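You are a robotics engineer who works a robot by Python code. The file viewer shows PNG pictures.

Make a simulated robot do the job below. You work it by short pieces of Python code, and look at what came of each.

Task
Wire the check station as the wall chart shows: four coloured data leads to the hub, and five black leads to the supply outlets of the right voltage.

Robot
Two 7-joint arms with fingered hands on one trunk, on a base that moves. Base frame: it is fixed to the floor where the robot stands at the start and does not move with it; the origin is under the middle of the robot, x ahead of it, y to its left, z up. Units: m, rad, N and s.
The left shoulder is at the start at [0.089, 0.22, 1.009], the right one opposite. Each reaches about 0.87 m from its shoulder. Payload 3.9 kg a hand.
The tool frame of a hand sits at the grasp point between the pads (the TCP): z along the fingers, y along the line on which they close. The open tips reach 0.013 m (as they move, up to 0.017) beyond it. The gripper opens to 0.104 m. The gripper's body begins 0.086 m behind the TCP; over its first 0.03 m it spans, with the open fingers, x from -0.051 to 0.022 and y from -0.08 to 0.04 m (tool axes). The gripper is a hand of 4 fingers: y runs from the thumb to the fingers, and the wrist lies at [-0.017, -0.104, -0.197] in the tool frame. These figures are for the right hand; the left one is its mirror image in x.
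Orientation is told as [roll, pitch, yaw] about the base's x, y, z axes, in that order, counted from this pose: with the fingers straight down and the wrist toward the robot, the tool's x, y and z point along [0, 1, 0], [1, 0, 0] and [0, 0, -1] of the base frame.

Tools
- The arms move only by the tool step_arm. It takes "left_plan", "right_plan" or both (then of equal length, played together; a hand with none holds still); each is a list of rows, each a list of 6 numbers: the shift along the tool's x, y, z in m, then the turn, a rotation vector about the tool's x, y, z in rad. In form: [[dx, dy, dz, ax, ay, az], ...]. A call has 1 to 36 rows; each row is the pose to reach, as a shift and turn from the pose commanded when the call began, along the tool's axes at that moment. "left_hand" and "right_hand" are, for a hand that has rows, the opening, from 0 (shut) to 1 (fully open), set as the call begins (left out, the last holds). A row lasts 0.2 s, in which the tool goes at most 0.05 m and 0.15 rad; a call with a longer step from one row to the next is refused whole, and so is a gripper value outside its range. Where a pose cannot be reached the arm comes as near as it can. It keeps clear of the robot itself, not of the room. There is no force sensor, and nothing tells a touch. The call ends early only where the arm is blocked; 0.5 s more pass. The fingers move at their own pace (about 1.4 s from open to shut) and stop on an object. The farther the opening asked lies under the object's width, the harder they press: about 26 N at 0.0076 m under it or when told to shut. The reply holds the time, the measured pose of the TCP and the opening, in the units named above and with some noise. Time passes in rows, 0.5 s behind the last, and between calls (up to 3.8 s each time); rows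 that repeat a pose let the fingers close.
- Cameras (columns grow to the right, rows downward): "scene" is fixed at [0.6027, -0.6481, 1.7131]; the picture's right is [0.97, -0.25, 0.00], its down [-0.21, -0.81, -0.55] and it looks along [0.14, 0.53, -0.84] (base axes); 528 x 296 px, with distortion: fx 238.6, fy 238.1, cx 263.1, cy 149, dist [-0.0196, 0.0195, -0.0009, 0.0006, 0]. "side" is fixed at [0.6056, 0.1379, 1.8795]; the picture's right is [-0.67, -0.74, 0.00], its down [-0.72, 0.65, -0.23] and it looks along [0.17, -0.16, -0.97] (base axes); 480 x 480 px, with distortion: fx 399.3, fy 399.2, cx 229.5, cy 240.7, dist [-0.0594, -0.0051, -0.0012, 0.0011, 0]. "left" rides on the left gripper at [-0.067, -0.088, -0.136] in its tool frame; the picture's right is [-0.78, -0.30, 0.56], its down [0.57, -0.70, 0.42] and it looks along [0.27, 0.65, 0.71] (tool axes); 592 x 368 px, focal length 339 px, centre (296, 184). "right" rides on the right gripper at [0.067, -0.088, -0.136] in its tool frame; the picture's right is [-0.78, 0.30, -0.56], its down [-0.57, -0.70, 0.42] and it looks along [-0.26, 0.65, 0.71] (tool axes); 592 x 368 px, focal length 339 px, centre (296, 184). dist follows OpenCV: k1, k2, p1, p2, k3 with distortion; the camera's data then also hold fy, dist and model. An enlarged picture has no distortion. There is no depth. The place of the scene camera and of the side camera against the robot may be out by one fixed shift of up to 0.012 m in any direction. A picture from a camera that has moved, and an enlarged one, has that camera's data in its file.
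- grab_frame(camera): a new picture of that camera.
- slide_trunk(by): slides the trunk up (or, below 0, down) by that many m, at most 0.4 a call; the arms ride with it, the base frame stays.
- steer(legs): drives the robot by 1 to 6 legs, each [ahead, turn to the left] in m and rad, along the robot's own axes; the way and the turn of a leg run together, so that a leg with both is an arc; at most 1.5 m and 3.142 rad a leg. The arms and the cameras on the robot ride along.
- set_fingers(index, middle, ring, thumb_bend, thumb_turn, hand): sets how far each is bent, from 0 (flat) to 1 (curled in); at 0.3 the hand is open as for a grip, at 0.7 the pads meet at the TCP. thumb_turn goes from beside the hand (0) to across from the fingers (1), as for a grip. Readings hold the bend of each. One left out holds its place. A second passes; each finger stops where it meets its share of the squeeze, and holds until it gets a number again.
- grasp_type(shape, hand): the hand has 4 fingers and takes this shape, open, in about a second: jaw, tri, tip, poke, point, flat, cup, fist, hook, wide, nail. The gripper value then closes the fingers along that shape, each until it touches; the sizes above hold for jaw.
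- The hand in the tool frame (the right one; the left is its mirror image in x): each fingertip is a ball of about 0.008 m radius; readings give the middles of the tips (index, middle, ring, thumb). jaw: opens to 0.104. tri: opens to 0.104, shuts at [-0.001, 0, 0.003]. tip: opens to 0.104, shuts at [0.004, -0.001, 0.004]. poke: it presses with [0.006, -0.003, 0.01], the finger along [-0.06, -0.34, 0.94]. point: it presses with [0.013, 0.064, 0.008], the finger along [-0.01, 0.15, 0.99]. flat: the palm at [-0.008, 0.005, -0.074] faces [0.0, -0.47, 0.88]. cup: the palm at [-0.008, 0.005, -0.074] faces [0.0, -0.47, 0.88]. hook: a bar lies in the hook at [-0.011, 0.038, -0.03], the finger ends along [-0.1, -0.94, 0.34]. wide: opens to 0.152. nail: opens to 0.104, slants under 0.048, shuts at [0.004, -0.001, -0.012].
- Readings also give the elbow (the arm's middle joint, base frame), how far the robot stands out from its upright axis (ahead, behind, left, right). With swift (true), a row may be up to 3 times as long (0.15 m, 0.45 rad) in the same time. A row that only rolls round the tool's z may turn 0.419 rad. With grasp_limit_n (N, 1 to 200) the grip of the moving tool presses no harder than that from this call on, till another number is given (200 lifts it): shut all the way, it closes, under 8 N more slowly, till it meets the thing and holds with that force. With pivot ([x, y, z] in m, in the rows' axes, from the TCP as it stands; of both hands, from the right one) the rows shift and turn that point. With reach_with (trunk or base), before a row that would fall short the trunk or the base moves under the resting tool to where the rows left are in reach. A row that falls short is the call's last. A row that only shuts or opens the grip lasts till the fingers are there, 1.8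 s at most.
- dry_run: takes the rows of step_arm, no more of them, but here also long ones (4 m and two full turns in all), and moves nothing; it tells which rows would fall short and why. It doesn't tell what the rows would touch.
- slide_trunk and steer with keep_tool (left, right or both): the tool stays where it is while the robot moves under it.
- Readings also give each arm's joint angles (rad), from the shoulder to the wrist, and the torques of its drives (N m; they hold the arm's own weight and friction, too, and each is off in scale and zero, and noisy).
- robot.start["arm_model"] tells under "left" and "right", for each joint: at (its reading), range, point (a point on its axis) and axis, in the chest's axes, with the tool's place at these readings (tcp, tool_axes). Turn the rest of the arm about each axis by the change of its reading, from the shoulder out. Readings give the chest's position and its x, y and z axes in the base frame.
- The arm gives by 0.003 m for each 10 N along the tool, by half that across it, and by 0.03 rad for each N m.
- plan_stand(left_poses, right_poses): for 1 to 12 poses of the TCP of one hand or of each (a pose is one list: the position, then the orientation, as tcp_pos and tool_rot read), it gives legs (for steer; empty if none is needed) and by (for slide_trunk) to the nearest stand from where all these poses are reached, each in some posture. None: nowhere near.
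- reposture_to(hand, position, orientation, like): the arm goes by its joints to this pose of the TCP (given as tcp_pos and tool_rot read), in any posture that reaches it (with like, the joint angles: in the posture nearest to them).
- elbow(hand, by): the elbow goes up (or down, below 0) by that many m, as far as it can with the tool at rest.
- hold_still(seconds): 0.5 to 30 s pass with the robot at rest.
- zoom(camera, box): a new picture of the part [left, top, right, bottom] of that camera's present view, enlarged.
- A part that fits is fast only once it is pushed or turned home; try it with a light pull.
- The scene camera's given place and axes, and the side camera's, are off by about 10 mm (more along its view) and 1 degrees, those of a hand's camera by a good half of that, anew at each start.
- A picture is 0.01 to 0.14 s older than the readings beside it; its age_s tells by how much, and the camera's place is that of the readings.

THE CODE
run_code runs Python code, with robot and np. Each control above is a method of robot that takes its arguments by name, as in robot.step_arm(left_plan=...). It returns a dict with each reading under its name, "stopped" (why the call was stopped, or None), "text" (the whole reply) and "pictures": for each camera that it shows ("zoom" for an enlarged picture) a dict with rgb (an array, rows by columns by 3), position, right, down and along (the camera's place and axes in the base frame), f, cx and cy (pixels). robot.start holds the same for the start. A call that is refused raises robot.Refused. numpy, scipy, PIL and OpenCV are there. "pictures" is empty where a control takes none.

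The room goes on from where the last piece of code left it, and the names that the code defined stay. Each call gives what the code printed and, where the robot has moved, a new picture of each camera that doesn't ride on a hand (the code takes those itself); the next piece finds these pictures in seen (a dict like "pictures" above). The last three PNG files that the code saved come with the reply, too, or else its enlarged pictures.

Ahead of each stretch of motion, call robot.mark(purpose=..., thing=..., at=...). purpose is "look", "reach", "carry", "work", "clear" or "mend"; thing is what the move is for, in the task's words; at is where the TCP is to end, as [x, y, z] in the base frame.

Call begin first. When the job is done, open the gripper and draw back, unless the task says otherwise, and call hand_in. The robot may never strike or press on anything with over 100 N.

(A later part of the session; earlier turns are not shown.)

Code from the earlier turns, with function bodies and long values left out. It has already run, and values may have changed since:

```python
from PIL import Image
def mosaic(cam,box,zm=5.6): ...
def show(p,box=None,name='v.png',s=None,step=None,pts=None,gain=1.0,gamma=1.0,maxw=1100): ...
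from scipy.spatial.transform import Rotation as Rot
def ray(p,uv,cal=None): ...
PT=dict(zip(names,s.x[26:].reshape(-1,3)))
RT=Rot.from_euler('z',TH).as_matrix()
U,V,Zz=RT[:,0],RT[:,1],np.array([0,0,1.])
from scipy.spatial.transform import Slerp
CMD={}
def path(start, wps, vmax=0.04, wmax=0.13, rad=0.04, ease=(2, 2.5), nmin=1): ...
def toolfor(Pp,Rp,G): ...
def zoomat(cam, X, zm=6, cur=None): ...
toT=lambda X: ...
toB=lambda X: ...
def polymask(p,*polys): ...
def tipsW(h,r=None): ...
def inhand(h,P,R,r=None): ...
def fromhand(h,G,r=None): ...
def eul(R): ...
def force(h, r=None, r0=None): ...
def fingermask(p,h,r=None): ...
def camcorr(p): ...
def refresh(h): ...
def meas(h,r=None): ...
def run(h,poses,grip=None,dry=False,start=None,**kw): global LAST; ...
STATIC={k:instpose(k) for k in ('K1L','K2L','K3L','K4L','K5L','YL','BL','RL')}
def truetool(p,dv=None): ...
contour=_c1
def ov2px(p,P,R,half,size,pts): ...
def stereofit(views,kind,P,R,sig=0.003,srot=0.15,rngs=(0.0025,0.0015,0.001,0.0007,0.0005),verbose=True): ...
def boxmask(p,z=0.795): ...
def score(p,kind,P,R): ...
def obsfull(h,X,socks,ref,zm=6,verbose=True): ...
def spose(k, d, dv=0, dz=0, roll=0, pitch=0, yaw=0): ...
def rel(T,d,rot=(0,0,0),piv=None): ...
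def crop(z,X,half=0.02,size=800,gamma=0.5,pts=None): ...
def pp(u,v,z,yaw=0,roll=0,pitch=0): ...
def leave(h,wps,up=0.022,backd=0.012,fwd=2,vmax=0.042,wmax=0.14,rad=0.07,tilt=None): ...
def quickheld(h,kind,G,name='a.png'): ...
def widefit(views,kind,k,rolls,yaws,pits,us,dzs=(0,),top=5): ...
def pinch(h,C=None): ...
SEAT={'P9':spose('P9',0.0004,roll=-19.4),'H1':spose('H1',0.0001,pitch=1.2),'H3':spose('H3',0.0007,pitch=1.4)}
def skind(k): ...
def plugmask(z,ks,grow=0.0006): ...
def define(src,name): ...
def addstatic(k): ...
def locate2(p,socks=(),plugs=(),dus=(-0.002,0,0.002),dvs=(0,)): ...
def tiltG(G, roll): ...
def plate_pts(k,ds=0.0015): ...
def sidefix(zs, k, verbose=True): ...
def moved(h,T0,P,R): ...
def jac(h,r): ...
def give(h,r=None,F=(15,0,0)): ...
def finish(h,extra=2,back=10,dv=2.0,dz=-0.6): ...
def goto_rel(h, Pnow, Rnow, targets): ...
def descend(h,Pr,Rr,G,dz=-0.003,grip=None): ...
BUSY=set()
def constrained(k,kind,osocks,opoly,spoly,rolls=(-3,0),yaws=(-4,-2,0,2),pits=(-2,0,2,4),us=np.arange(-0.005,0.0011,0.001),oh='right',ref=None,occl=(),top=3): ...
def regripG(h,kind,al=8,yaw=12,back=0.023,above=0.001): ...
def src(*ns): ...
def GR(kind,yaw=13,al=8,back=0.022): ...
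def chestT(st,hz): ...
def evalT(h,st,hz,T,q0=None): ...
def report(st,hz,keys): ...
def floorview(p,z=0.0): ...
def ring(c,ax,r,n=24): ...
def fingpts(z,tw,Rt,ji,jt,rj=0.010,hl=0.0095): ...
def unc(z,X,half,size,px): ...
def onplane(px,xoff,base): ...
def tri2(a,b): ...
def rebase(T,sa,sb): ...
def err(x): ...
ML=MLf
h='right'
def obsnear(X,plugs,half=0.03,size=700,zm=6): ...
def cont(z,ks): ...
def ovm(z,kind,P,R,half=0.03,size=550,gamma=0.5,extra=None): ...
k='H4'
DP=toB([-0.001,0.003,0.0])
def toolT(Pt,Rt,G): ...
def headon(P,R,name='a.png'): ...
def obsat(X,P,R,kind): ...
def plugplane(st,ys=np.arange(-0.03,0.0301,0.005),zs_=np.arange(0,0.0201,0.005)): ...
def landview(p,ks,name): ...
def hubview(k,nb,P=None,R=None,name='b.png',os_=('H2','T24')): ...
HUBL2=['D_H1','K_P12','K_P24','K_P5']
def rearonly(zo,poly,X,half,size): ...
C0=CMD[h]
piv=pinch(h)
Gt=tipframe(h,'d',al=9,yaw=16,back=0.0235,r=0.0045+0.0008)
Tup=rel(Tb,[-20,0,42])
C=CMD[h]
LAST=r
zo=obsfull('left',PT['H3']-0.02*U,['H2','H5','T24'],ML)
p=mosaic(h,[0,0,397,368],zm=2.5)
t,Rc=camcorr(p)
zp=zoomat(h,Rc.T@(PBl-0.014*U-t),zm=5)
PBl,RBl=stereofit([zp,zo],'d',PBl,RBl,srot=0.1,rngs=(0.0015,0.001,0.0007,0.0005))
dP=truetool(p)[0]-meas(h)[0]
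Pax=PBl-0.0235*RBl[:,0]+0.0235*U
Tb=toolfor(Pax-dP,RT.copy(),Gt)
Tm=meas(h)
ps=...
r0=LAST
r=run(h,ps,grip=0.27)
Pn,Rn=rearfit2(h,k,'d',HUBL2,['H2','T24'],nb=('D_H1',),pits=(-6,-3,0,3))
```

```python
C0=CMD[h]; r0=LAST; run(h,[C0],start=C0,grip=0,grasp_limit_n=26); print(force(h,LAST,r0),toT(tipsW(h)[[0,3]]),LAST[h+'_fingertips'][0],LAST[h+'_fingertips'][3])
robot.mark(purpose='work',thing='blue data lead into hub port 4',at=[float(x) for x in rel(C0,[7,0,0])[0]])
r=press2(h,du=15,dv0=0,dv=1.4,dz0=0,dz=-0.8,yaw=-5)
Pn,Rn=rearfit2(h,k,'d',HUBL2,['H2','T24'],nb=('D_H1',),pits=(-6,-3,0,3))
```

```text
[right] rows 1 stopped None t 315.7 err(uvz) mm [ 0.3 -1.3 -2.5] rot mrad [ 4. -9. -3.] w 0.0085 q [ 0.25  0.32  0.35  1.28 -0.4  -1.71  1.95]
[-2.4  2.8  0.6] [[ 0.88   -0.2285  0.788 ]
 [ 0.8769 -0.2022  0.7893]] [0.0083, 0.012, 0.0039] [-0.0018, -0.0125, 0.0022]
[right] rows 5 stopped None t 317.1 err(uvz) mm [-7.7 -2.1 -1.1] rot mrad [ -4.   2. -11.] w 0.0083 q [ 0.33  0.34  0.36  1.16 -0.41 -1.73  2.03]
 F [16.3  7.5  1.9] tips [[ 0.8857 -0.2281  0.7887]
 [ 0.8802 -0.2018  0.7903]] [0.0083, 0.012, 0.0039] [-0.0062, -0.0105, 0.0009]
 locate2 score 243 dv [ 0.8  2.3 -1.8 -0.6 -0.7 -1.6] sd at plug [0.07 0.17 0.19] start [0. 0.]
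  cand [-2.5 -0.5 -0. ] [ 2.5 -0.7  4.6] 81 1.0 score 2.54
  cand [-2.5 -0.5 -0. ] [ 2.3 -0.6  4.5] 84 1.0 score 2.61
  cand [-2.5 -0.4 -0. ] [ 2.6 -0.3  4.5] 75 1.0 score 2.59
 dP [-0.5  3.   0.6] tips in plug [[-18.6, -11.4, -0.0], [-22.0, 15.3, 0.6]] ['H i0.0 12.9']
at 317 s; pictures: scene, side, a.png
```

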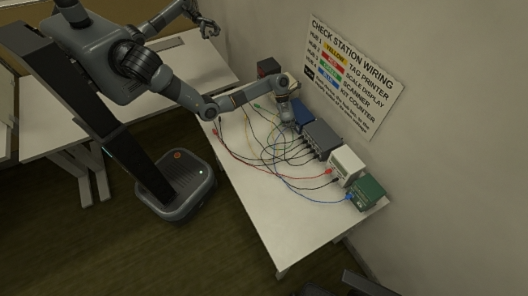

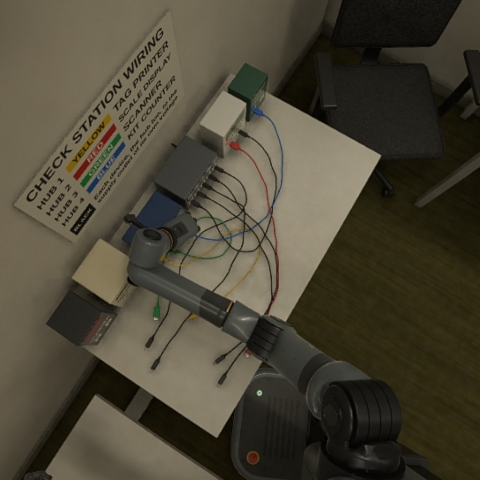

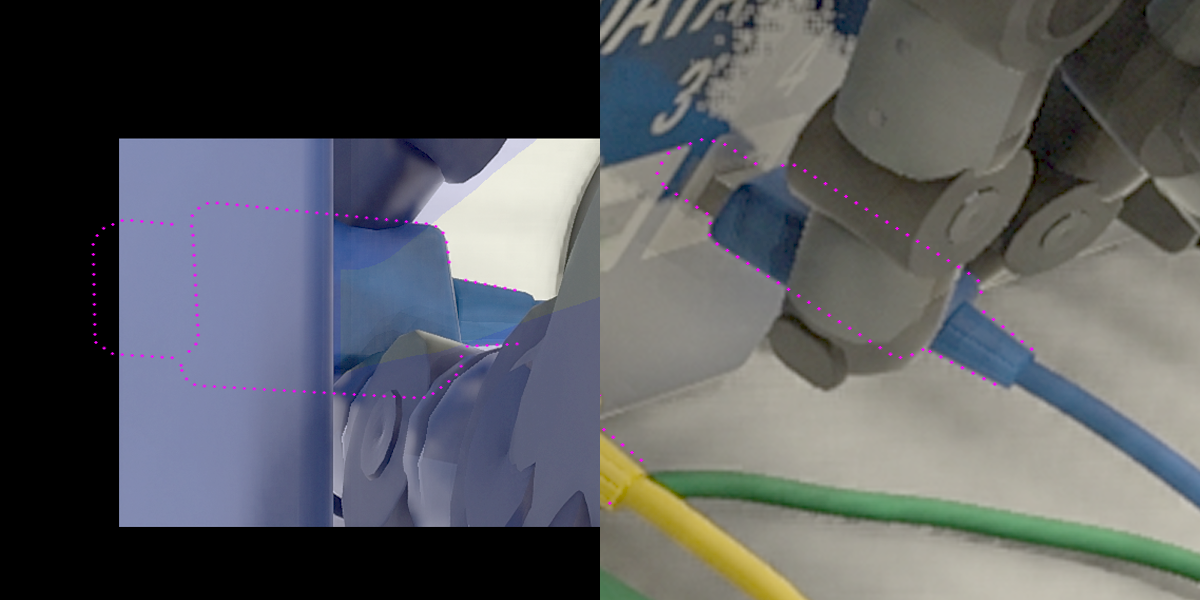

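```python
C0=CMD[h]; piv=pinch(h)
r=run(h,[rel(C0,[a,1.2*f,0],(0,0,-4*f),piv) for a,f in((0,0.6),(1,1),(3,1))],start=C0); print(' F',force(h,r,r0),toT(tipsW(h)[[0,3]]),LAST[h+'_fingertips'][0],LAST[h+'_fingertips'][3])
Pn,Rn=rearfit2(h,k,'d',HUBL2,['H2','T24'],nb=('D_H1',),pits=(-3,0,3),us=np.arange(-0.004,0.0011,0.001))
```

```text
[right] rows 3 stopped None t 318.1 err(uvz) mm [-9.9 -1.3 -0.6] rot mrad [-1.  1. -7.] w 0.0084 q [ 0.37  0.34  0.37  1.11 -0.41 -1.75  2.09]
 F [18.4  6.6  2. ] [[ 0.8853 -0.226   0.7877]
 [ 0.8833 -0.201   0.79  ]] [0.0076, 0.012, 0.0053] [-0.0045, -0.0099, 0.002]
 locate2 score 229 dv [-0.4  2.7 -2.1 -2.2  0.1 -2.1] sd at plug [0.07 0.16 0.19] start [1. 1.]
  cand [-0.1  0.2  0. ] [ 2.6 -0.8 -0.8] 83 0.98 score 2.37
  cand [ 0.6 -0.5 -0.1] [ 1.5 -2.6  3.4] 56 0.96 score 1.89
  cand [-0.1  0.2  0.1] [ 2.  -0.9 -0.8] 79 0.96 score 2.40
 dP [0.7 3.7 0. ] tips in plug [[-19.1, -11.0, -1.7], [-21.4, 14.1, -0.1]] ['H t1.7 8.4']
at 318 s; pictures: scene, side, a.png
```

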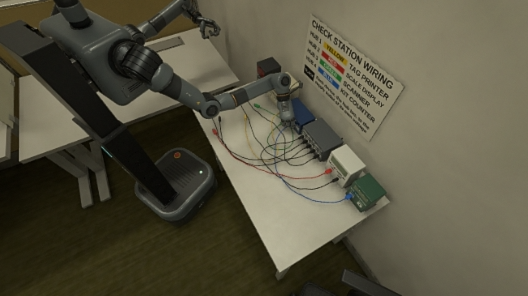

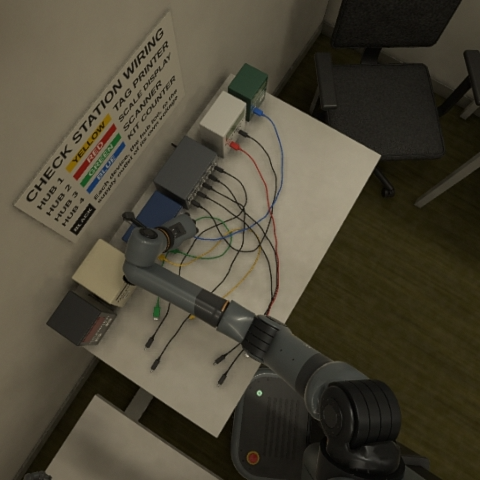

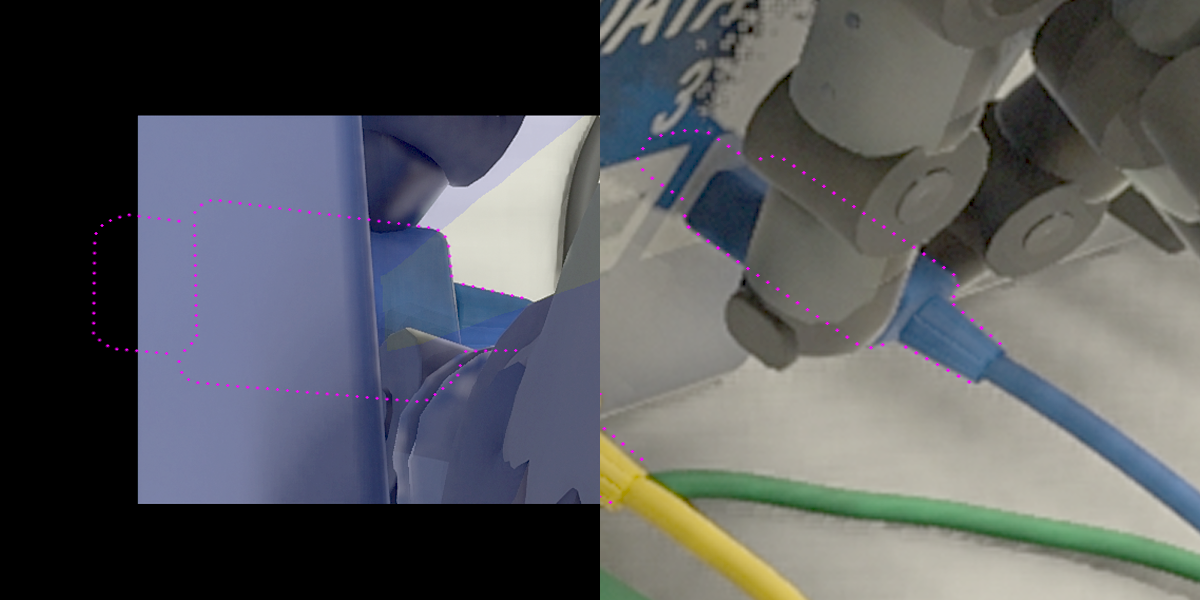

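```python
define('''def pull2(h,back=12.5,dv=-3,dz=0.5,yaw=4):
    C=CMD[h]; piv=pinch(h); r=run(h,[rel(C,[-back*f,dv*f,dz*f],(0,0,yaw*f),piv) for f in (0.4,0.8,1)],start=C); print(' F',force(h,r,r0),toT(tipsW(h)[[0,3]])); return r
''','pull2')
r=pull2(h,back=12,dv=-2.8,dz=0.6,yaw=4)
Pn,Rn=rearfit2(h,k,'d',HUBL2,['H2','T24'],nb=('D_H1',),pits=(-3,0,3),us=np.arange(-0.003,0.0011,0.001),top=2)
Xg=toB([0.88,-0.15,0.757]); zo=obsfull('left',Xg,['H2','T24','TD'],ML); zo.pop('mask',None); zc=zoomat('scene',Xg); zs=zoomat('side',Xg)
Image.fromarray(np.hstack([crop(z,Xg,0.05,500,gamma=0.5) for z in(zo,zc,zs)])).save('b.png')
```

```text
[right] rows 3 stopped None t 319.2 err(uvz) mm [ 0.3  2.3 -1. ] rot mrad [ 2. -4.  2.] w 0.0083 q [ 0.31  0.33  0.36  1.2  -0.41 -1.74  2.02]
 F [-1.6 -1.8 -0.3] [[ 0.8851 -0.2251  0.7892]
 [ 0.8854 -0.1979  0.7908]]
 locate2 score 258 dv [ 1.   2.4 -1.  -0.3  0.7 -0.5] sd at plug [0.07 0.17 0.2 ] start [ 0. -1.]
  cand [-0.4  0.3  0. ] [ 2.4 -0.3 -2.2] 76 0.96 score 2.41
  cand [-0.4  0.4 -0.1] [ 3.8  0.3 -2.2] 71 0.97 score 2.35
 dP [-1.2  2.6  0.2] tips in plug [[-20.6, -11.9, -0.0], [-21.3, 15.4, 0.4]] ['H t1.7 9.6']
 observer shift px [-3 -3] q 2.30/0.38 n 215 med 0.29
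at 319 s; pictures: scene, side, a.png, b.png
```

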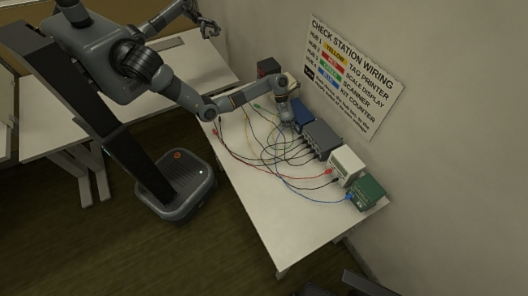

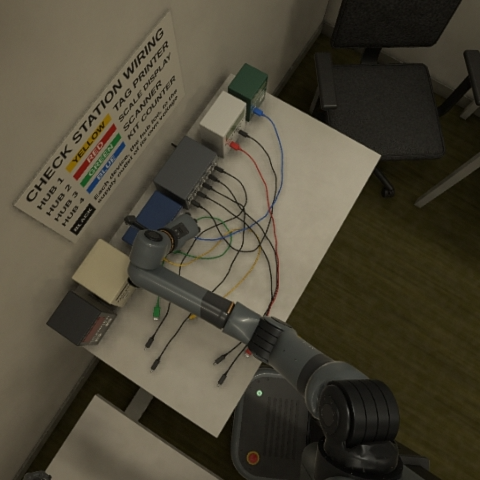

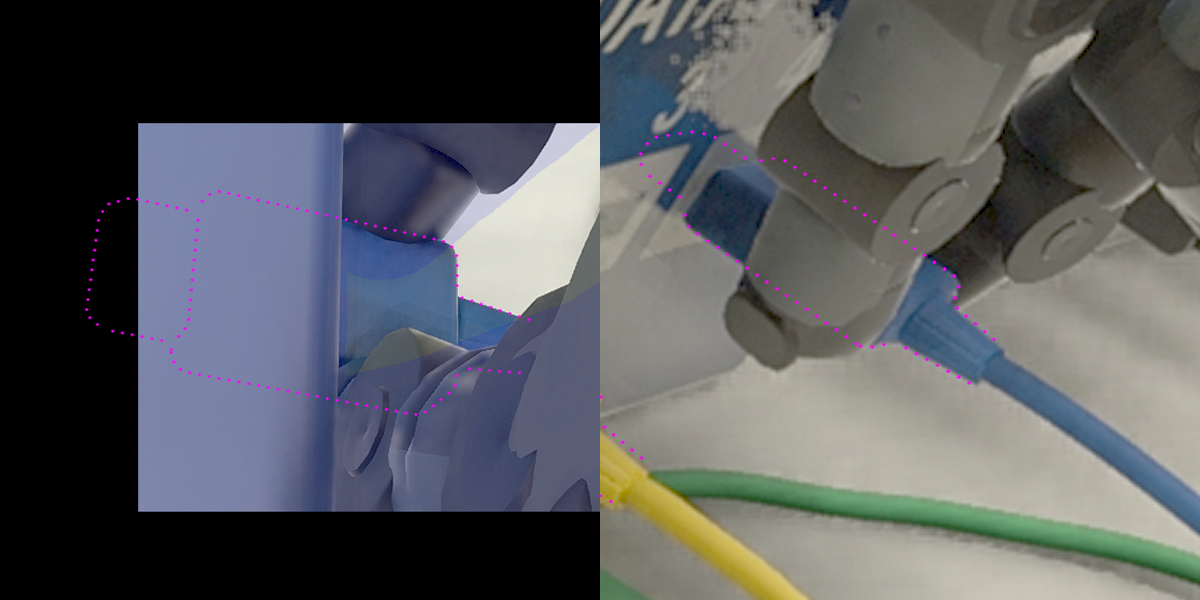

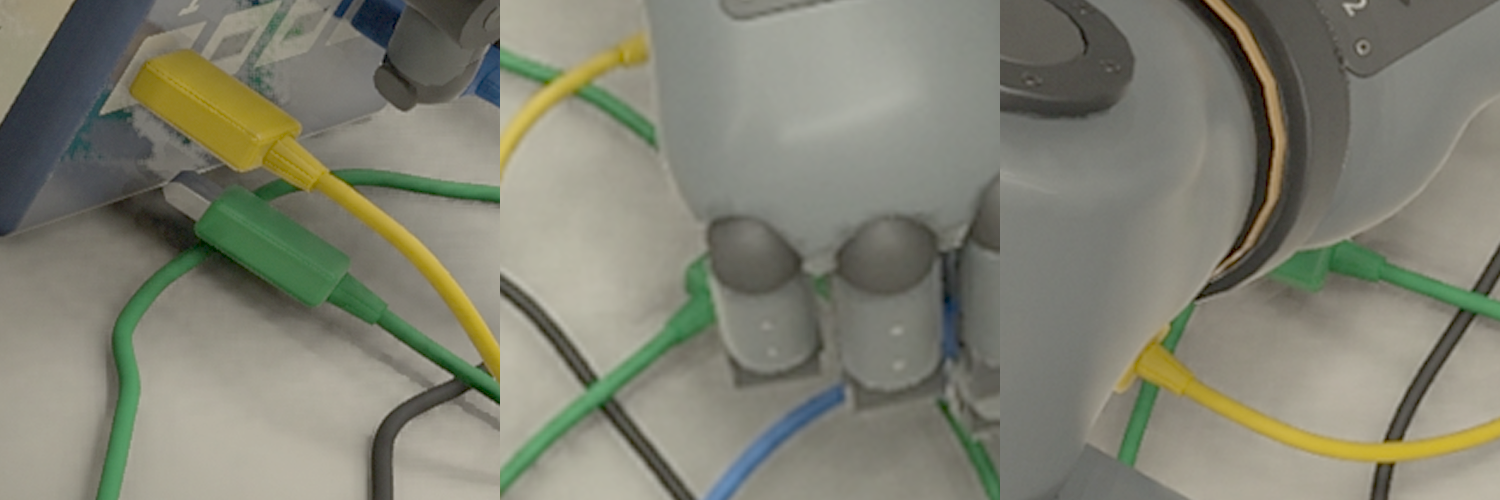

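```python
SEAT['H4']=(Pn,Rn); addstatic('H4'); BUSY.discard('H4'); DPh=toB([-0.0007,0.003,0.0])
res=[]
o,dr=ray(zo,unc(zo,Xg,0.05,500,(272,246)))
for zc_ in(0.755,0.757,0.759,0.761):
    Xm=o+dr*(zc_-o[2])/dr[2]
    for ya in range(-20,25,5):
        for pi in(-12,-8,-4,0):
            for ro in(-20,-10,0,10,20,30):
                Ri=RT@Rot.from_euler('xyz',[ro,pi,ya],degrees=True).as_matrix(); Pi=Xm+0.014*Ri[:,0]; res.append((score(zo,'d',Pi,Ri),zc_,ya,pi,ro,Pi,Ri))
res.sort(key=lambda a:-a[0]); print([np.round(a[:5],3).tolist() for a in res[:6]])
handmask(zc,h,DPh,0.004); polymask(zs,ov2px(zs,Xg+0.014*U,RT,0.05,500,[(0,0),(500,0),(500,180),(330,235),(200,300),(130,400),(0,500)]))
cands=[]
for a in res[:4]:
    for zc_ in(0.756,0.758,0.760):
        Pi=o+(a[5]-o)*(zc_+0.001-o[2])/(a[5][2]-o[2])
        Pg_,Rg_=stereofit([zo,zc,zs],'d',Pi,a[6],srot=0.3,sig=0.005,verbose=False); cands.append((sum(score(z,'d',Pg_,Rg_) for z in(zo,zc,zs)),Pg_,Rg_))
cands.sort(key=lambda a:-a[0])
for s,Pg_,Rg_ in cands[:5]: print(round(s,2),toT(Pg_),eul(Rg_))
_,PG,RG=cands[0]
Image.fromarray(np.hstack([ovm(z,'d',PG,RG,0.04,size=480) for z in(zo,zc,zs)])).save('b.png')
```

```text
[[3.171, 0.755, 15.0, -4.0, 0.0], [3.165, 0.759, 10.0, 0.0, 10.0], [3.154, 0.761, 10.0, 0.0, 10.0], [3.119, 0.759, 15.0, -4.0, 10.0], [3.117, 0.761, 15.0, -4.0, 10.0], [3.088, 0.757, 10.0, 0.0, 10.0]]
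6.21 [ 0.8923 -0.1523  0.7588] [ 5.3 -2.4 12.6]
6.15 [ 0.8922 -0.1523  0.7588] [ 5.2 -2.7 12.7]
5.86 [ 0.8924 -0.1543  0.758 ] [ 4.7 -1.5  9.1]
5.62 [ 0.8925 -0.1552  0.7576] [ 4.6 -0.9  7.7]
4.6 [ 0.8913 -0.1492  0.7602] [ 5.3 -2.2 11.3]
at 319 s; pictures: b.png
```

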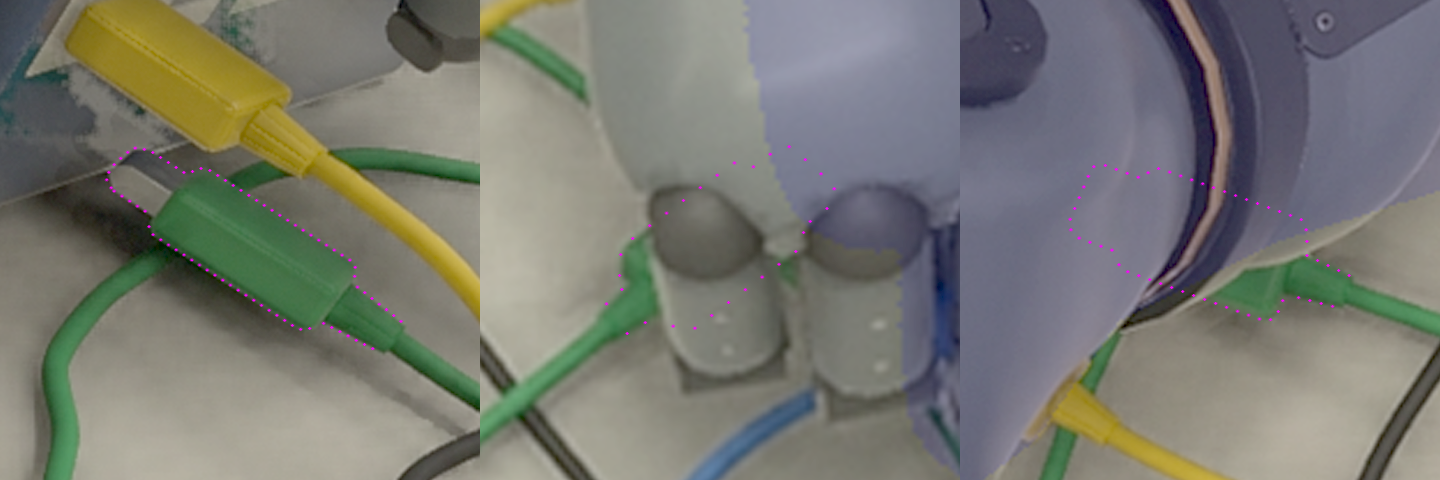

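```python
define('''def chain(h,T=None,tips=None,shape=None):
    P,R=T or meas(h); t=np.array(tips if tips is not None else LAST[h+'_fingertips']); m=np.array([1 if h=='right' else -1,1,1]); X=[];rad=[];nm=[]
    if (shape or LAST[h+'_shape'])=='nail': CH=((0,[((0,0.001,0),0.0075),((0,0.017,-0.006),0.009),((0.002,0.027,-0.029),0.010),((0.003,0.02,-0.07),0.011)]),(3,[((0.001,-0.001,0),0.009),((0.001,-0.0205,-0.006),0.0105),((0.001,-0.031,-0.04),0.012),((0,-0.025,-0.085),0.014)]))
    else: CH=((0,[((0,0.001,0),0.0075),((0.0005,0.0105,-0.014),0.009),((0.002,0.018,-0.038),0.010),((0.003,0.014,-0.08),0.011)]),(3,[((0.001,-0.0015,0.001),0.009),((0.001,-0.011,-0.019),0.0105),((0.002,-0.02,-0.0516),0.012),((0,-0.016,-0.095),0.014)]))
    for i,ch in CH:
        for j,((a,ra),(b,rb)) in enumerate(zip(ch[:-1],ch[1:])):
            for s in np.linspace(0,1,11): X.append(P+R@(t[i]+m*(np.array(a)*(1-s)+np.array(b)*s))); rad.append(ra+(rb-ra)*s); nm.append('%s%.1f'%('it'[i>0],j+s))
    X.append(P+R@CT[h][0]); rad.append(0.02); nm.append('cam')
    return np.array(X),np.array(rad),nm
''','chain')
define('''def room(h,T=None,dP=0,tips=None,shape=None,plugs=()):
    X,rad,nm=chain(h,T,tips,shape); X=X+dP; Xt=toT(X); out=[]
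    for k_,b in BOX.items():
        lo,hi=boxlim(b); lo=lo+0.003; hi=hi-0.003; d=np.linalg.norm(np.maximum(0,np.maximum(lo-Xt,Xt-hi)),axis=1)-0.003-rad; i=d.argmin()
        if d[i]<0.025: out.append('%s %s %.1f'%(k_,nm[i],d[i]*1e3))
    for k_ in plugs:
        P,R=SEAT[k_]; D=DIM[skind(k_)]; q=(X-P)@R; lo=np.array([-D[0],-D[1]/2,-D[2]/2])+0.002; hi=np.array([0,D[1]/2,D[2]/2])-0.002; d=np.linalg.norm(np.maximum(0,np.maximum(lo-q,q-hi)),axis=1)-0.002-rad
        xb=np.clip(q[:,0],-0.036,-0.028); db=np.linalg.norm(q-np.c_[xb,0*xb,0*xb],axis=1)-0.0033-rad
        xc=np.clip(q[:,0],-0.07,-0.038); dc=np.linalg.norm(q-np.c_[xc,0*xc,0*xc],axis=1)-0.002-rad
        for f_ in 'it':
            ii=[j for j,n_ in enumerate(nm) if n_[0]==f_]; i=ii[d[ii].argmin()]
            if min(d[i],db[ii].min(),dc[ii].min())<0.012: out.append('%s %s body %.1f boot %.1f cord %.1f'%(k_,nm[i],d[i]*1e3,db[ii].min()*1e3,dc[ii].min()*1e3))
    return out
''','room')
TOPEN=[[0.0085,0.0185,0.0037],[0,0,0],[0,0,0],[0,-0.0205,0.003]]; TSHUT=[[0.0083,0.0135,0.0039],[0,0,0],[0,0,0],[-0.0005,-0.0145,0.0025]]
Rflat=RT@Rot.from_euler('xyz',[5,-2.4,12.6],degrees=True).as_matrix()
for al in(10,16,22,28):
    Gt=tipframe(h,'d',al=al,yaw=17,back=0.023,r=0.0045+0.002); Tg=toolfor(PG,RG,Gt)
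    print(al,'open',room(h,Tg,tips=TOPEN,shape='tip',plugs=['H1','H4']),'\n   shut',room(h,Tg,tips=TSHUT,shape='tip',plugs=['H1','H4']),toT(Tg[0]+np.array(TOPEN)[[0,3]]@Tg[1].T)[:,2])
    for d_ in(0.005,-0.004): print('   at H3',d_,room(h,toolfor(*spose('H3',d_),Gt),tips=TSHUT,shape='tip',plugs=['H1','H4']))
```

```text
10 open ['H1 t1.1 body 2.0 boot -4.0 cord -4.1', 'H4 i2.0 body 1.5 boot -1.9 cord -0.9'] 
   shut ['H i0.0 24.9', 'H1 t1.2 body 5.0 boot 1.6 cord 1.7', 'H4 i2.0 body 3.9 boot 3.0 cord 4.0'] [0.7574 0.7625]
   at H3 0.005 ['H t1.0 17.2', 'H4 i0.3 body -3.0 boot 1.2 cord 4.5']
   at H3 -0.004 ['H t1.0 8.2', 'H4 i0.4 body -3.9 boot 2.9 cord 10.2']
16 open ['H1 t1.1 body 4.4 boot -1.8 cord -3.5', 'H4 i1.8 body 4.6 boot -1.4 cord -2.0'] 
   shut ['H i0.0 24.8', 'H1 t1.1 body 7.5 boot 3.6 cord 2.3', 'H4 i2.0 body 6.5 boot 3.0 cord 3.0'] [0.7573 0.7627]
   at H3 0.005 ['H t0.0 18.0', 'H4 i0.3 body -2.9 boot 1.0 cord 3.8']
   at H3 -0.004 ['H t0.0 9.0', 'H4 i0.4 body -4.1 boot 2.3 cord 9.1']
22 open ['H i0.0 24.9', 'H1 t1.0 body 6.7 boot 0.4 cord -2.9', 'H4 i1.8 body 7.4 boot 0.2 cord -2.8'] 
   shut ['H i0.0 24.8', 'H1 t1.1 body 9.9 boot 5.7 cord 2.8', 'H4 i1.9 body 9.1 boot 4.0 cord 2.2'] [0.7572 0.7629]
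   at H3 0.005 ['H t0.0 18.0', 'H4 i0.3 body -2.8 boot 0.8 cord 3.1']
   at H3 -0.004 ['H t0.0 9.0', 'H4 i0.4 body -4.2 boot 1.7 cord 7.9']
28 open ['H i0.0 24.8', 'H1 t1.0 body 8.8 boot 2.8 cord -2.4', 'H4 i1.7 body 10.3 boot 2.7 cord -4.0'] 
   shut ['H i0.0 24.7', 'H1 t1.0 body 11.9 boot 7.8 cord 3.2', 'H4 i1.8 body 11.7 boot 5.7 cord 1.0'] [0.7572 0.7631]
   at H3 0.005 ['H t0.0 18.0', 'H4 i0.3 body -2.7 boot 0.4 cord 2.4']
   at H3 -0.004 ['H t0.0 9.0', 'H4 i0.5 body -4.5 boot 1.0 cord 6.6']
at 319 s; pictures: none, as the robot has not moved
```

```python
Gt=tipframe(h,'d',al=24,yaw=17,back=0.023,r=0.0045+0.0025)
RGh=RT@Rot.from_euler('xyz',[3,-2.4,12.6],degrees=True).as_matrix()
Tg=toolfor(PG-DPh,RGh,Gt); Th=rel(Tg,[-6,0,42]); C=CMD[h]
ps=leave(h,[Th],up=0.024,backd=0.010,fwd=0.8,tilt=Zz,vmax=0.025,wmax=0.1)
print(len(ps),min((min([float(s.split()[-1]) for s in room(h,T_,DPh,tips=TOPEN)]+[99]),i) for i,T_ in enumerate(ps)))
d=run(h,ps,dry=True,start=C); print(d['text'][:100])
if d['text'].startswith('every row'):
    robot.mark(purpose='mend',thing='green data plug that fell from hub port 3',at=[float(x) for x in Tg[0]])
    run(h,ps,grip=0.245,start=C)
    zo=obsfull('left',PT['H3']-0.015*U-0.015*Zz,['H2','H3','H5','T24'],ML); handmask(zo,h,DPh)
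    p=mosaic(h,[0,0,397,368],zm=2.5); fingermask(p,h); locate2(p,[],HUBL2+['D_H4'],dus=np.arange(-0.003,0.0031,0.001),dvs=np.arange(-0.003,0.0031,0.001)); landview(p,HUBL2+['D_H4'],'c.png')
    dP=truetool(p)[0]-meas(h)[0]; t,Rc=camcorr(p); print(toT(dP))
    zp=zoomat(h,Rc.T@(PG-0.012*RG[:,0]-t),zm=5); zp['dv']=p['dv']; fingermask(zp,h); plugmask(zp,['H1']); plugmask(zo,['H1'])
    PG,RG=stereofit([zp,zo],'d',PG,RG,srot=0.1,rngs=(0.002,0.0012,0.0008,0.0005))
    Image.fromarray(np.hstack([ovm(z,'d',PG,RG,0.035) for z in(zp,zo)])).save('a.png')
    Pn,Rn=widefit([zo,p],'d','H4',(0,3),(-2,0,2),(-2,0,2),np.arange(-0.002,0.0011,0.001),top=2); SEAT['H4']=(Pn,Rn); addstatic('H4')
```

```text
11 (4.5, 0)
every row is in reach
right fingertips at the last pose, as now bent (base frame): [[0.882, 0.067, 0
[right] rows 11 stopped None t 322.6 err(uvz) mm [-0.6  0.5 -1.4] rot mrad [-1. -6. -5.] w 0.0246 q [-0.03  0.22  0.24  1.69 -0.35 -1.49  2.01]
 observer shift px [2 1] q 2.96/0.67 n 334 med 0.37
 locate2 score 588 dv [-1.1  4.1 -2.1  0.4  2.1  1.3] sd at plug [0.12 0.09 0.22] start [1. 2.]
[-0.0005  0.0046 -0.0003]
 stereo [ 0.8921 -0.151   0.7594] [ 5.2 -3.  13.2] tip [ 0.9009 -0.149   0.7599] n 287 inl 0.97 sd [ 0.   0.   0.1 10.1  5.   2.7]
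  cand [-0.1  0.5 -0. ] [ 2.6 -0.  -1. ] 199 0.98 score 4.85
  cand [-0.1  0.5  0. ] [ 2.8 -0.4 -0.8] 196 0.98 score 4.86
at 323 s; pictures: scene, side, c.png, a.png
```

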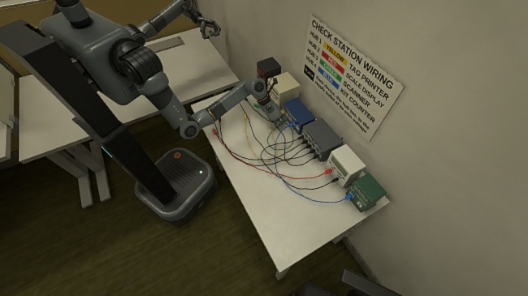

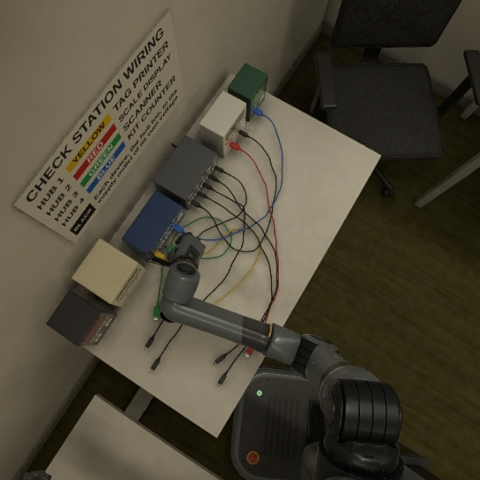

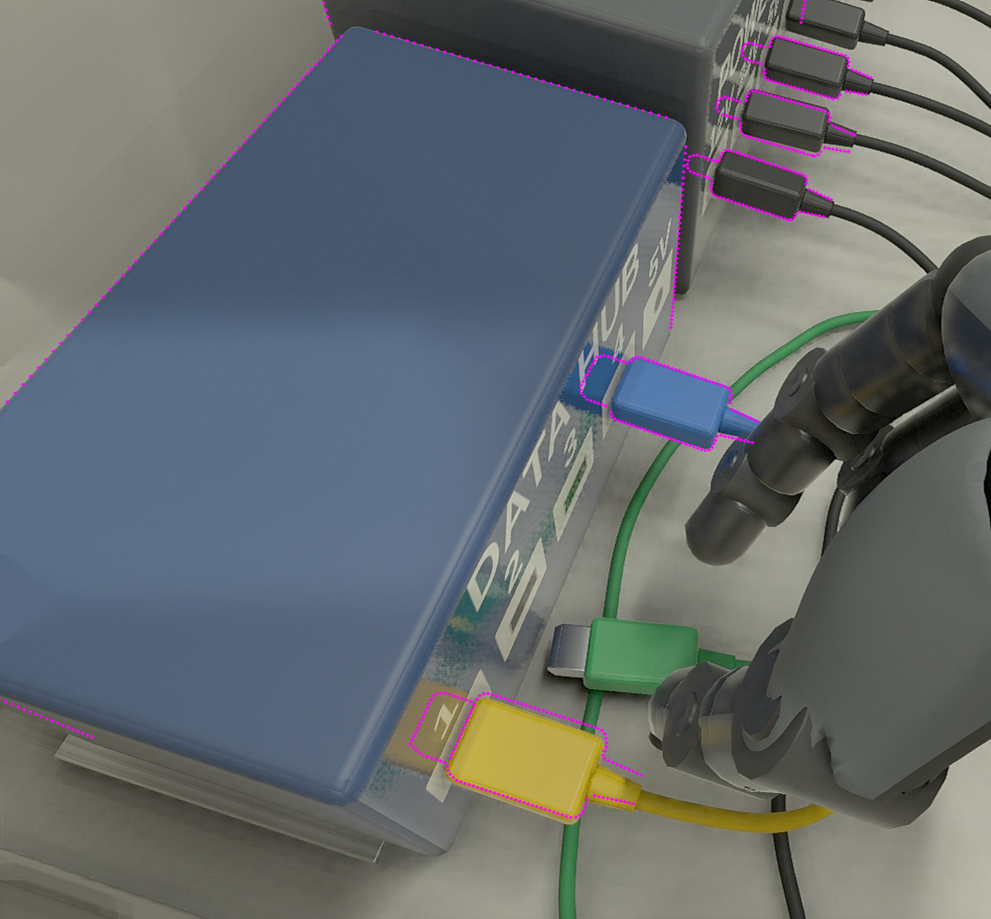

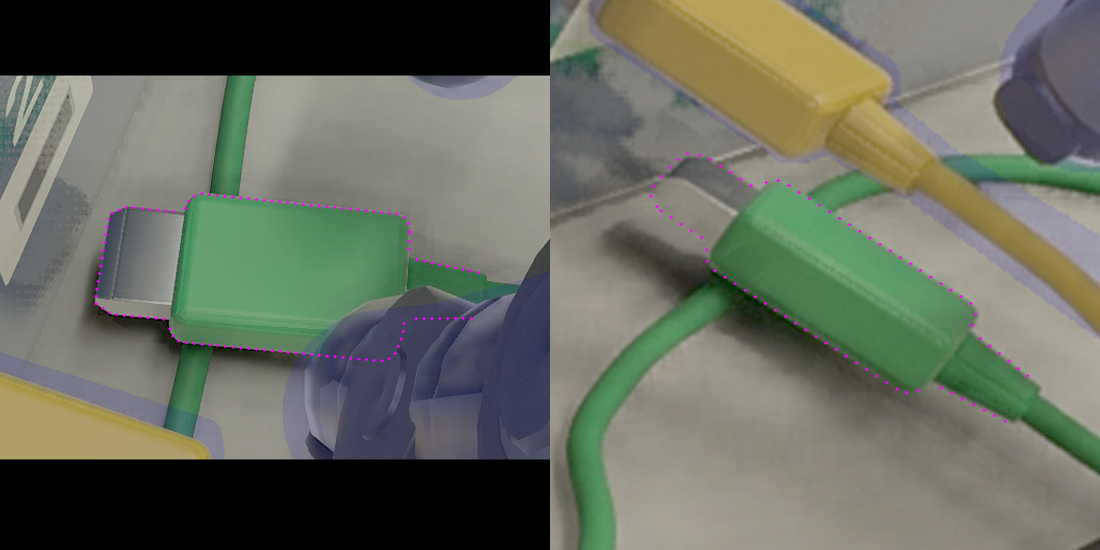

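```python
zo2=obsfull('left',PT['H1']-0.015*U,['H2','H3','T24'],ML,verbose=False); zo2.pop('mask',None)
Pn,Rn=widefit([zo2,p],'d','H1',(0,),(-4,-2,0,2),(-3,0,3),np.arange(-0.001,0.0011,0.001),top=2); SEAT['H1']=(Pn,Rn); addstatic('H1')
RGh=RT@Rot.from_euler('xyz',[3,-3,13.2],degrees=True).as_matrix(); Tg=toolfor(PG-dP+toB([0,-0.0007,0]),RGh,Gt)
print(room(h,Tg,dP,plugs=['H1','H4']),toT(Tg[0]+dP+np.array(LAST[h+'_fingertips'])[[0,3]]@Tg[1].T))
r0=LAST; Tm=meas(h)
ps=[(Tm[0]+toB(toT(Tg[0]-Tm[0])*np.array([b,a,b])),Slerp([0,1],Rot.from_matrix([Tm[1],Tg[1]]))(a).as_matrix()) for a,b in((0.5,0.08),(0.9,0.28),(1,0.53),(1,0.77),(1,0.93),(1,1))]
r=run(h,ps); print(' F',force(h,r,r0),toT(tipsW(h)[[0,3]]+dP))
zo=obsfull('left',PT['H2']-0.025*U-0.015*Zz,['H2','H3','T24'],ML,verbose=False); zp=zoomat(h,PG-0.015*RG[:,0]-dP,zm=4)
Image.fromarray(np.hstack([crop(zo,PG-0.02*RG[:,0]+0.012*Zz,0.045,650,pts=np.vstack([contour(zo,'d',PG,RG)[0][::3,4:6],cont(zo,['D_H1'])])),crop(zp,PG-0.015*RG[:,0]-dP,0.03,650)])).save('a.png')
```

```text
cand [-0.2  0.9  0.4] [-1.6  0.9 -1.3] 265 0.99 score 7.41
  cand [-0.2  0.9  0.5] [-1.5  0.8 -1.3] 283 1.0 score 7.41
['H i0.0 24.9', 'H1 t1.0 body 7.8 boot 1.3 cord -3.4', 'H4 i1.8 body 9.1 boot 2.6 cord -1.0'] [[ 0.8732 -0.176   0.7573]
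 [ 0.8667 -0.1353  0.7635]]
[right] rows 6 stopped None t 324.1 err(uvz) mm [1.4 2.2 1.4] rot mrad [ 4.  0. -3.] w 0.0246 q [-0.02  0.21  0.24  1.57 -0.35 -1.37  2.05]
 F [-1.8  1.1 -0.4] [[ 0.8745 -0.1737  0.7586]
 [ 0.8681 -0.1331  0.765 ]]
at 324 s; pictures: scene, side, a.png
```

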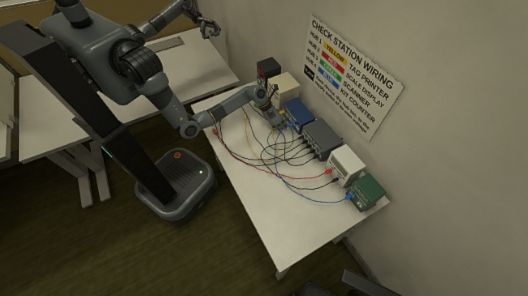

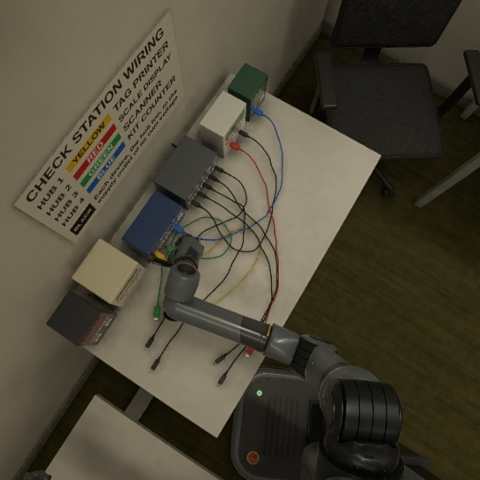

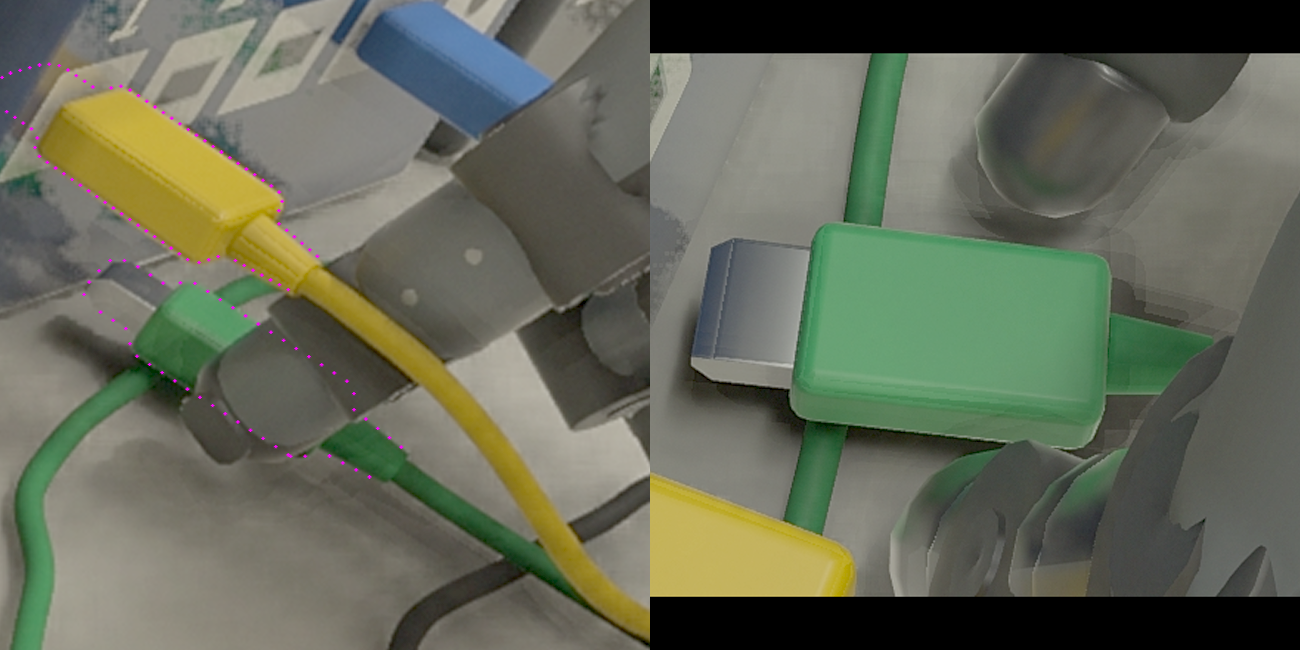

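```python
C0=CMD[h]; piv=C0[0]+C0[1]@np.array(LAST[h+'_fingertips'][0])
r=run(h,[rel(C0,[-0.3*f,-2.2*f,0],(-4.2*f,-1.0*f,0),piv) for f in(0.6,1)],start=C0); tw=tipsW(h)[[0,3]]+dP; print(' F',force(h,r,r0),toT(tw),np.round((tw-PG)@RG*1e3,1))
C=CMD[h]; r=run(h,[C],grip=0,start=C,grasp_limit_n=10); tw=tipsW(h)[[0,3]]+dP; print(' F',force(h,r,r0),np.round((tw-PG)@RG*1e3,1),LAST[h+'_fingertips'][0],LAST[h+'_fingertips'][3])
zo=obsfull('left',PT['H2']-0.025*U-0.015*Zz,['H2','H3','T24'],ML,verbose=False); zp=zoomat(h,PG-0.015*RG[:,0]-dP,zm=4)
Image.fromarray(np.hstack([crop(zo,PG-0.02*RG[:,0]+0.012*Zz,0.045,650,pts=np.vstack([contour(zo,'d',PG,RG)[0][::3,4:6],cont(zo,['D_H1'])])),crop(zp,PG-0.015*RG[:,0]-dP,0.03,650)])).save('a.png')
G=inhand(h,PG-dP,RG); G1=quickheld(h,'d',G,name='b.png')
```

```text
[right] rows 2 stopped None t 324.7 err(uvz) mm [ 1.9 -0.6 -0.4] rot mrad [-1. -2.  2.] w 0.0290 q [-0.03  0.21  0.2   1.54 -0.44 -1.35  2.09]
 F [-0.6  0.5 -0.2] [[ 0.8758 -0.1792  0.7587]
 [ 0.8682 -0.1377  0.76  ]] [[-22.3 -23.6   2.7]
 [-20.2  18.5   0. ]]
[right] rows 1 stopped None t 326.0 err(uvz) mm [ 2.  -0.6 -0.2] rot mrad [ 0. -3.  1.] w 0.0175 q [-0.03  0.21  0.2   1.54 -0.44 -1.35  2.09]
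 F [-0.7  0.5  0.6] [[-22.1 -18.3   2.6]
 [-22.3  11.3   1.1]] [0.0082, 0.0141, 0.0035] [0.0002, -0.0144, 0.0018]
 plug true [ 0.893  -0.159   0.7588] [ 2.3 -2.4 16.1] n 145 / 229 inl 0.99 sd [ 0.2  0.3  0.9 59.  24.2 11.4] | shift in hand [-0.5 -3.4 -0.5] [-2.7  0.8  2.9] | read->true [-0. -0. -0.]
[ 0.0222 -0.0059  0.0137]
at 326 s; pictures: scene, side, a.png, b.png
```

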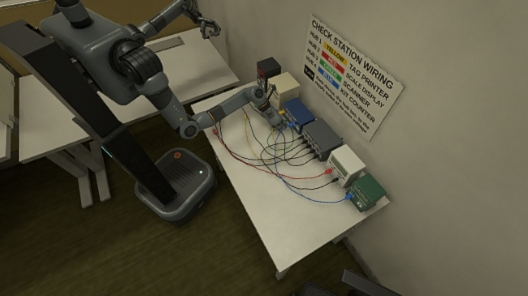

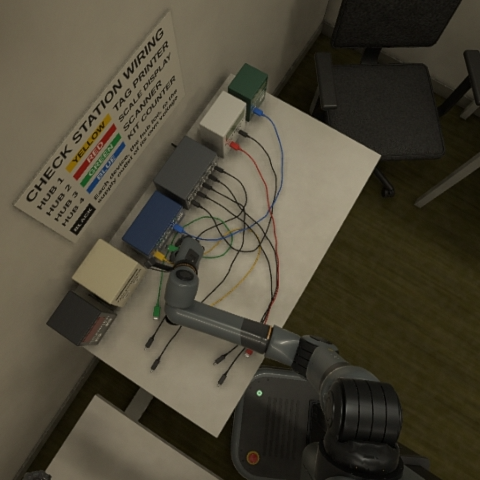

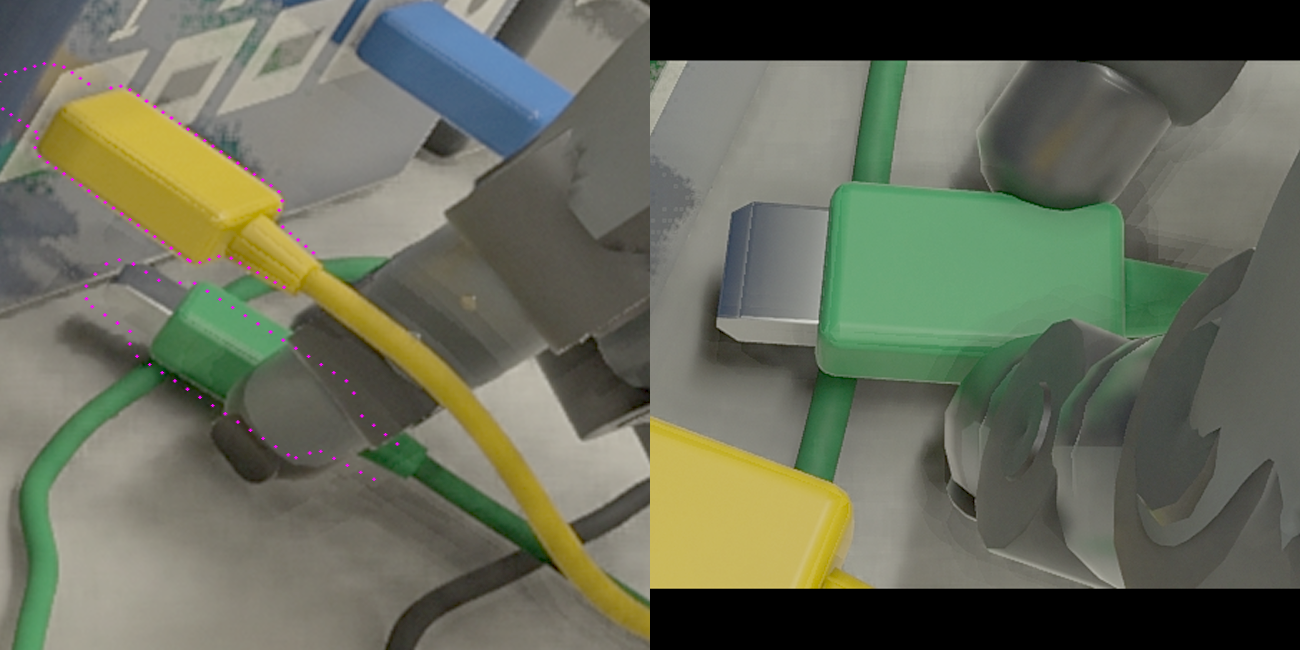

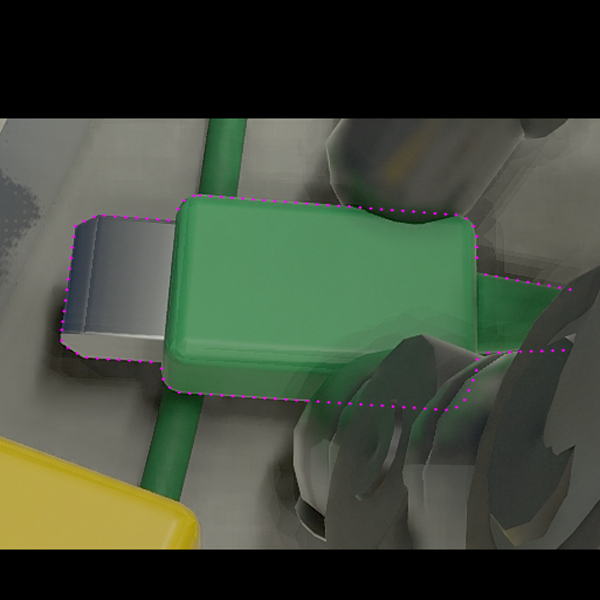

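```python
G=G1; k='H3'; BUSY.add(k); DP=toB([-0.0007,0.0035,0.0])
tg=spose(k,0.015,dv=0.0004,yaw=-1.5)
wp=[toolT(*pp(0.890,-0.154,0.772,15,2,-2),G),toolT(*pp(0.884,-0.160,0.789,9,1,-1),G),toolT(*pp(0.885,-0.1775,0.7905,0),G),toolT(*tg,G)]
ps=path(CMD[h],wp,vmax=0.012,wmax=0.07,rad=0.02,ease=(1.5,2))
print(len(ps),[room(h,T_,DP,plugs=['H1','H4']) for T_ in ps[2::2]])
robot.mark(purpose='carry',thing='green data lead back to hub port 3',at=[float(x) for x in wp[-1][0]])
run(h,ps,start=CMD[h],grip=0,grasp_limit_n=14); print(LAST[h+'_fingertips'][0],LAST[h+'_fingertips'][3])
HUBL=['D_H1','D_H4','K_P12','K_P24','K_P5']; Pq,Rq=fromhand(h,G)
p,zp,zo,Ps,Rs=both(h,k,'d',Pq+DP,Rq,['H2','H3'],HUBL,['H2','T24','TD'],occl=['H1'],srot=0.1); landview(p,HUBL,'c.png')
```

```text
8 [['H1 t0.6 body 13.1 boot 11.0 cord 9.5'], ['H4 i0.4 body 15.4 boot 13.3 cord 11.0'], ['H4 i0.0 body 8.5 boot 6.2 cord 5.5']]
[right] rows 8 stopped None t 328.2 err(uvz) mm [-1.4 -0.1  0.1] rot mrad [3. 1. 1.] w 0.0142 q [ 0.11  0.21  0.25  1.46 -0.53 -1.61  2.25]
[0.0077, 0.0132, 0.0041] [-0.001, -0.0127, 0.0017]
 locate2 score 586 dv [-1.   3.8 -1.7  2.  -0.5  1.2] sd at plug [0.09 0.1  0.21] start [2. 1.]
 stereo [ 0.8909 -0.1796  0.7895] [ 1.1 -1.9 -0.4] tip [ 0.8999 -0.1796  0.7898] n 189 inl 0.97 sd [ 0.   0.1  0.1 13.4  5.5  3.7]
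 TIP [-5.4  1.1 -0.2]  expected [-7.4  0.4  0. ]
at 329 s; pictures: scene, side, a.png, c.png
```

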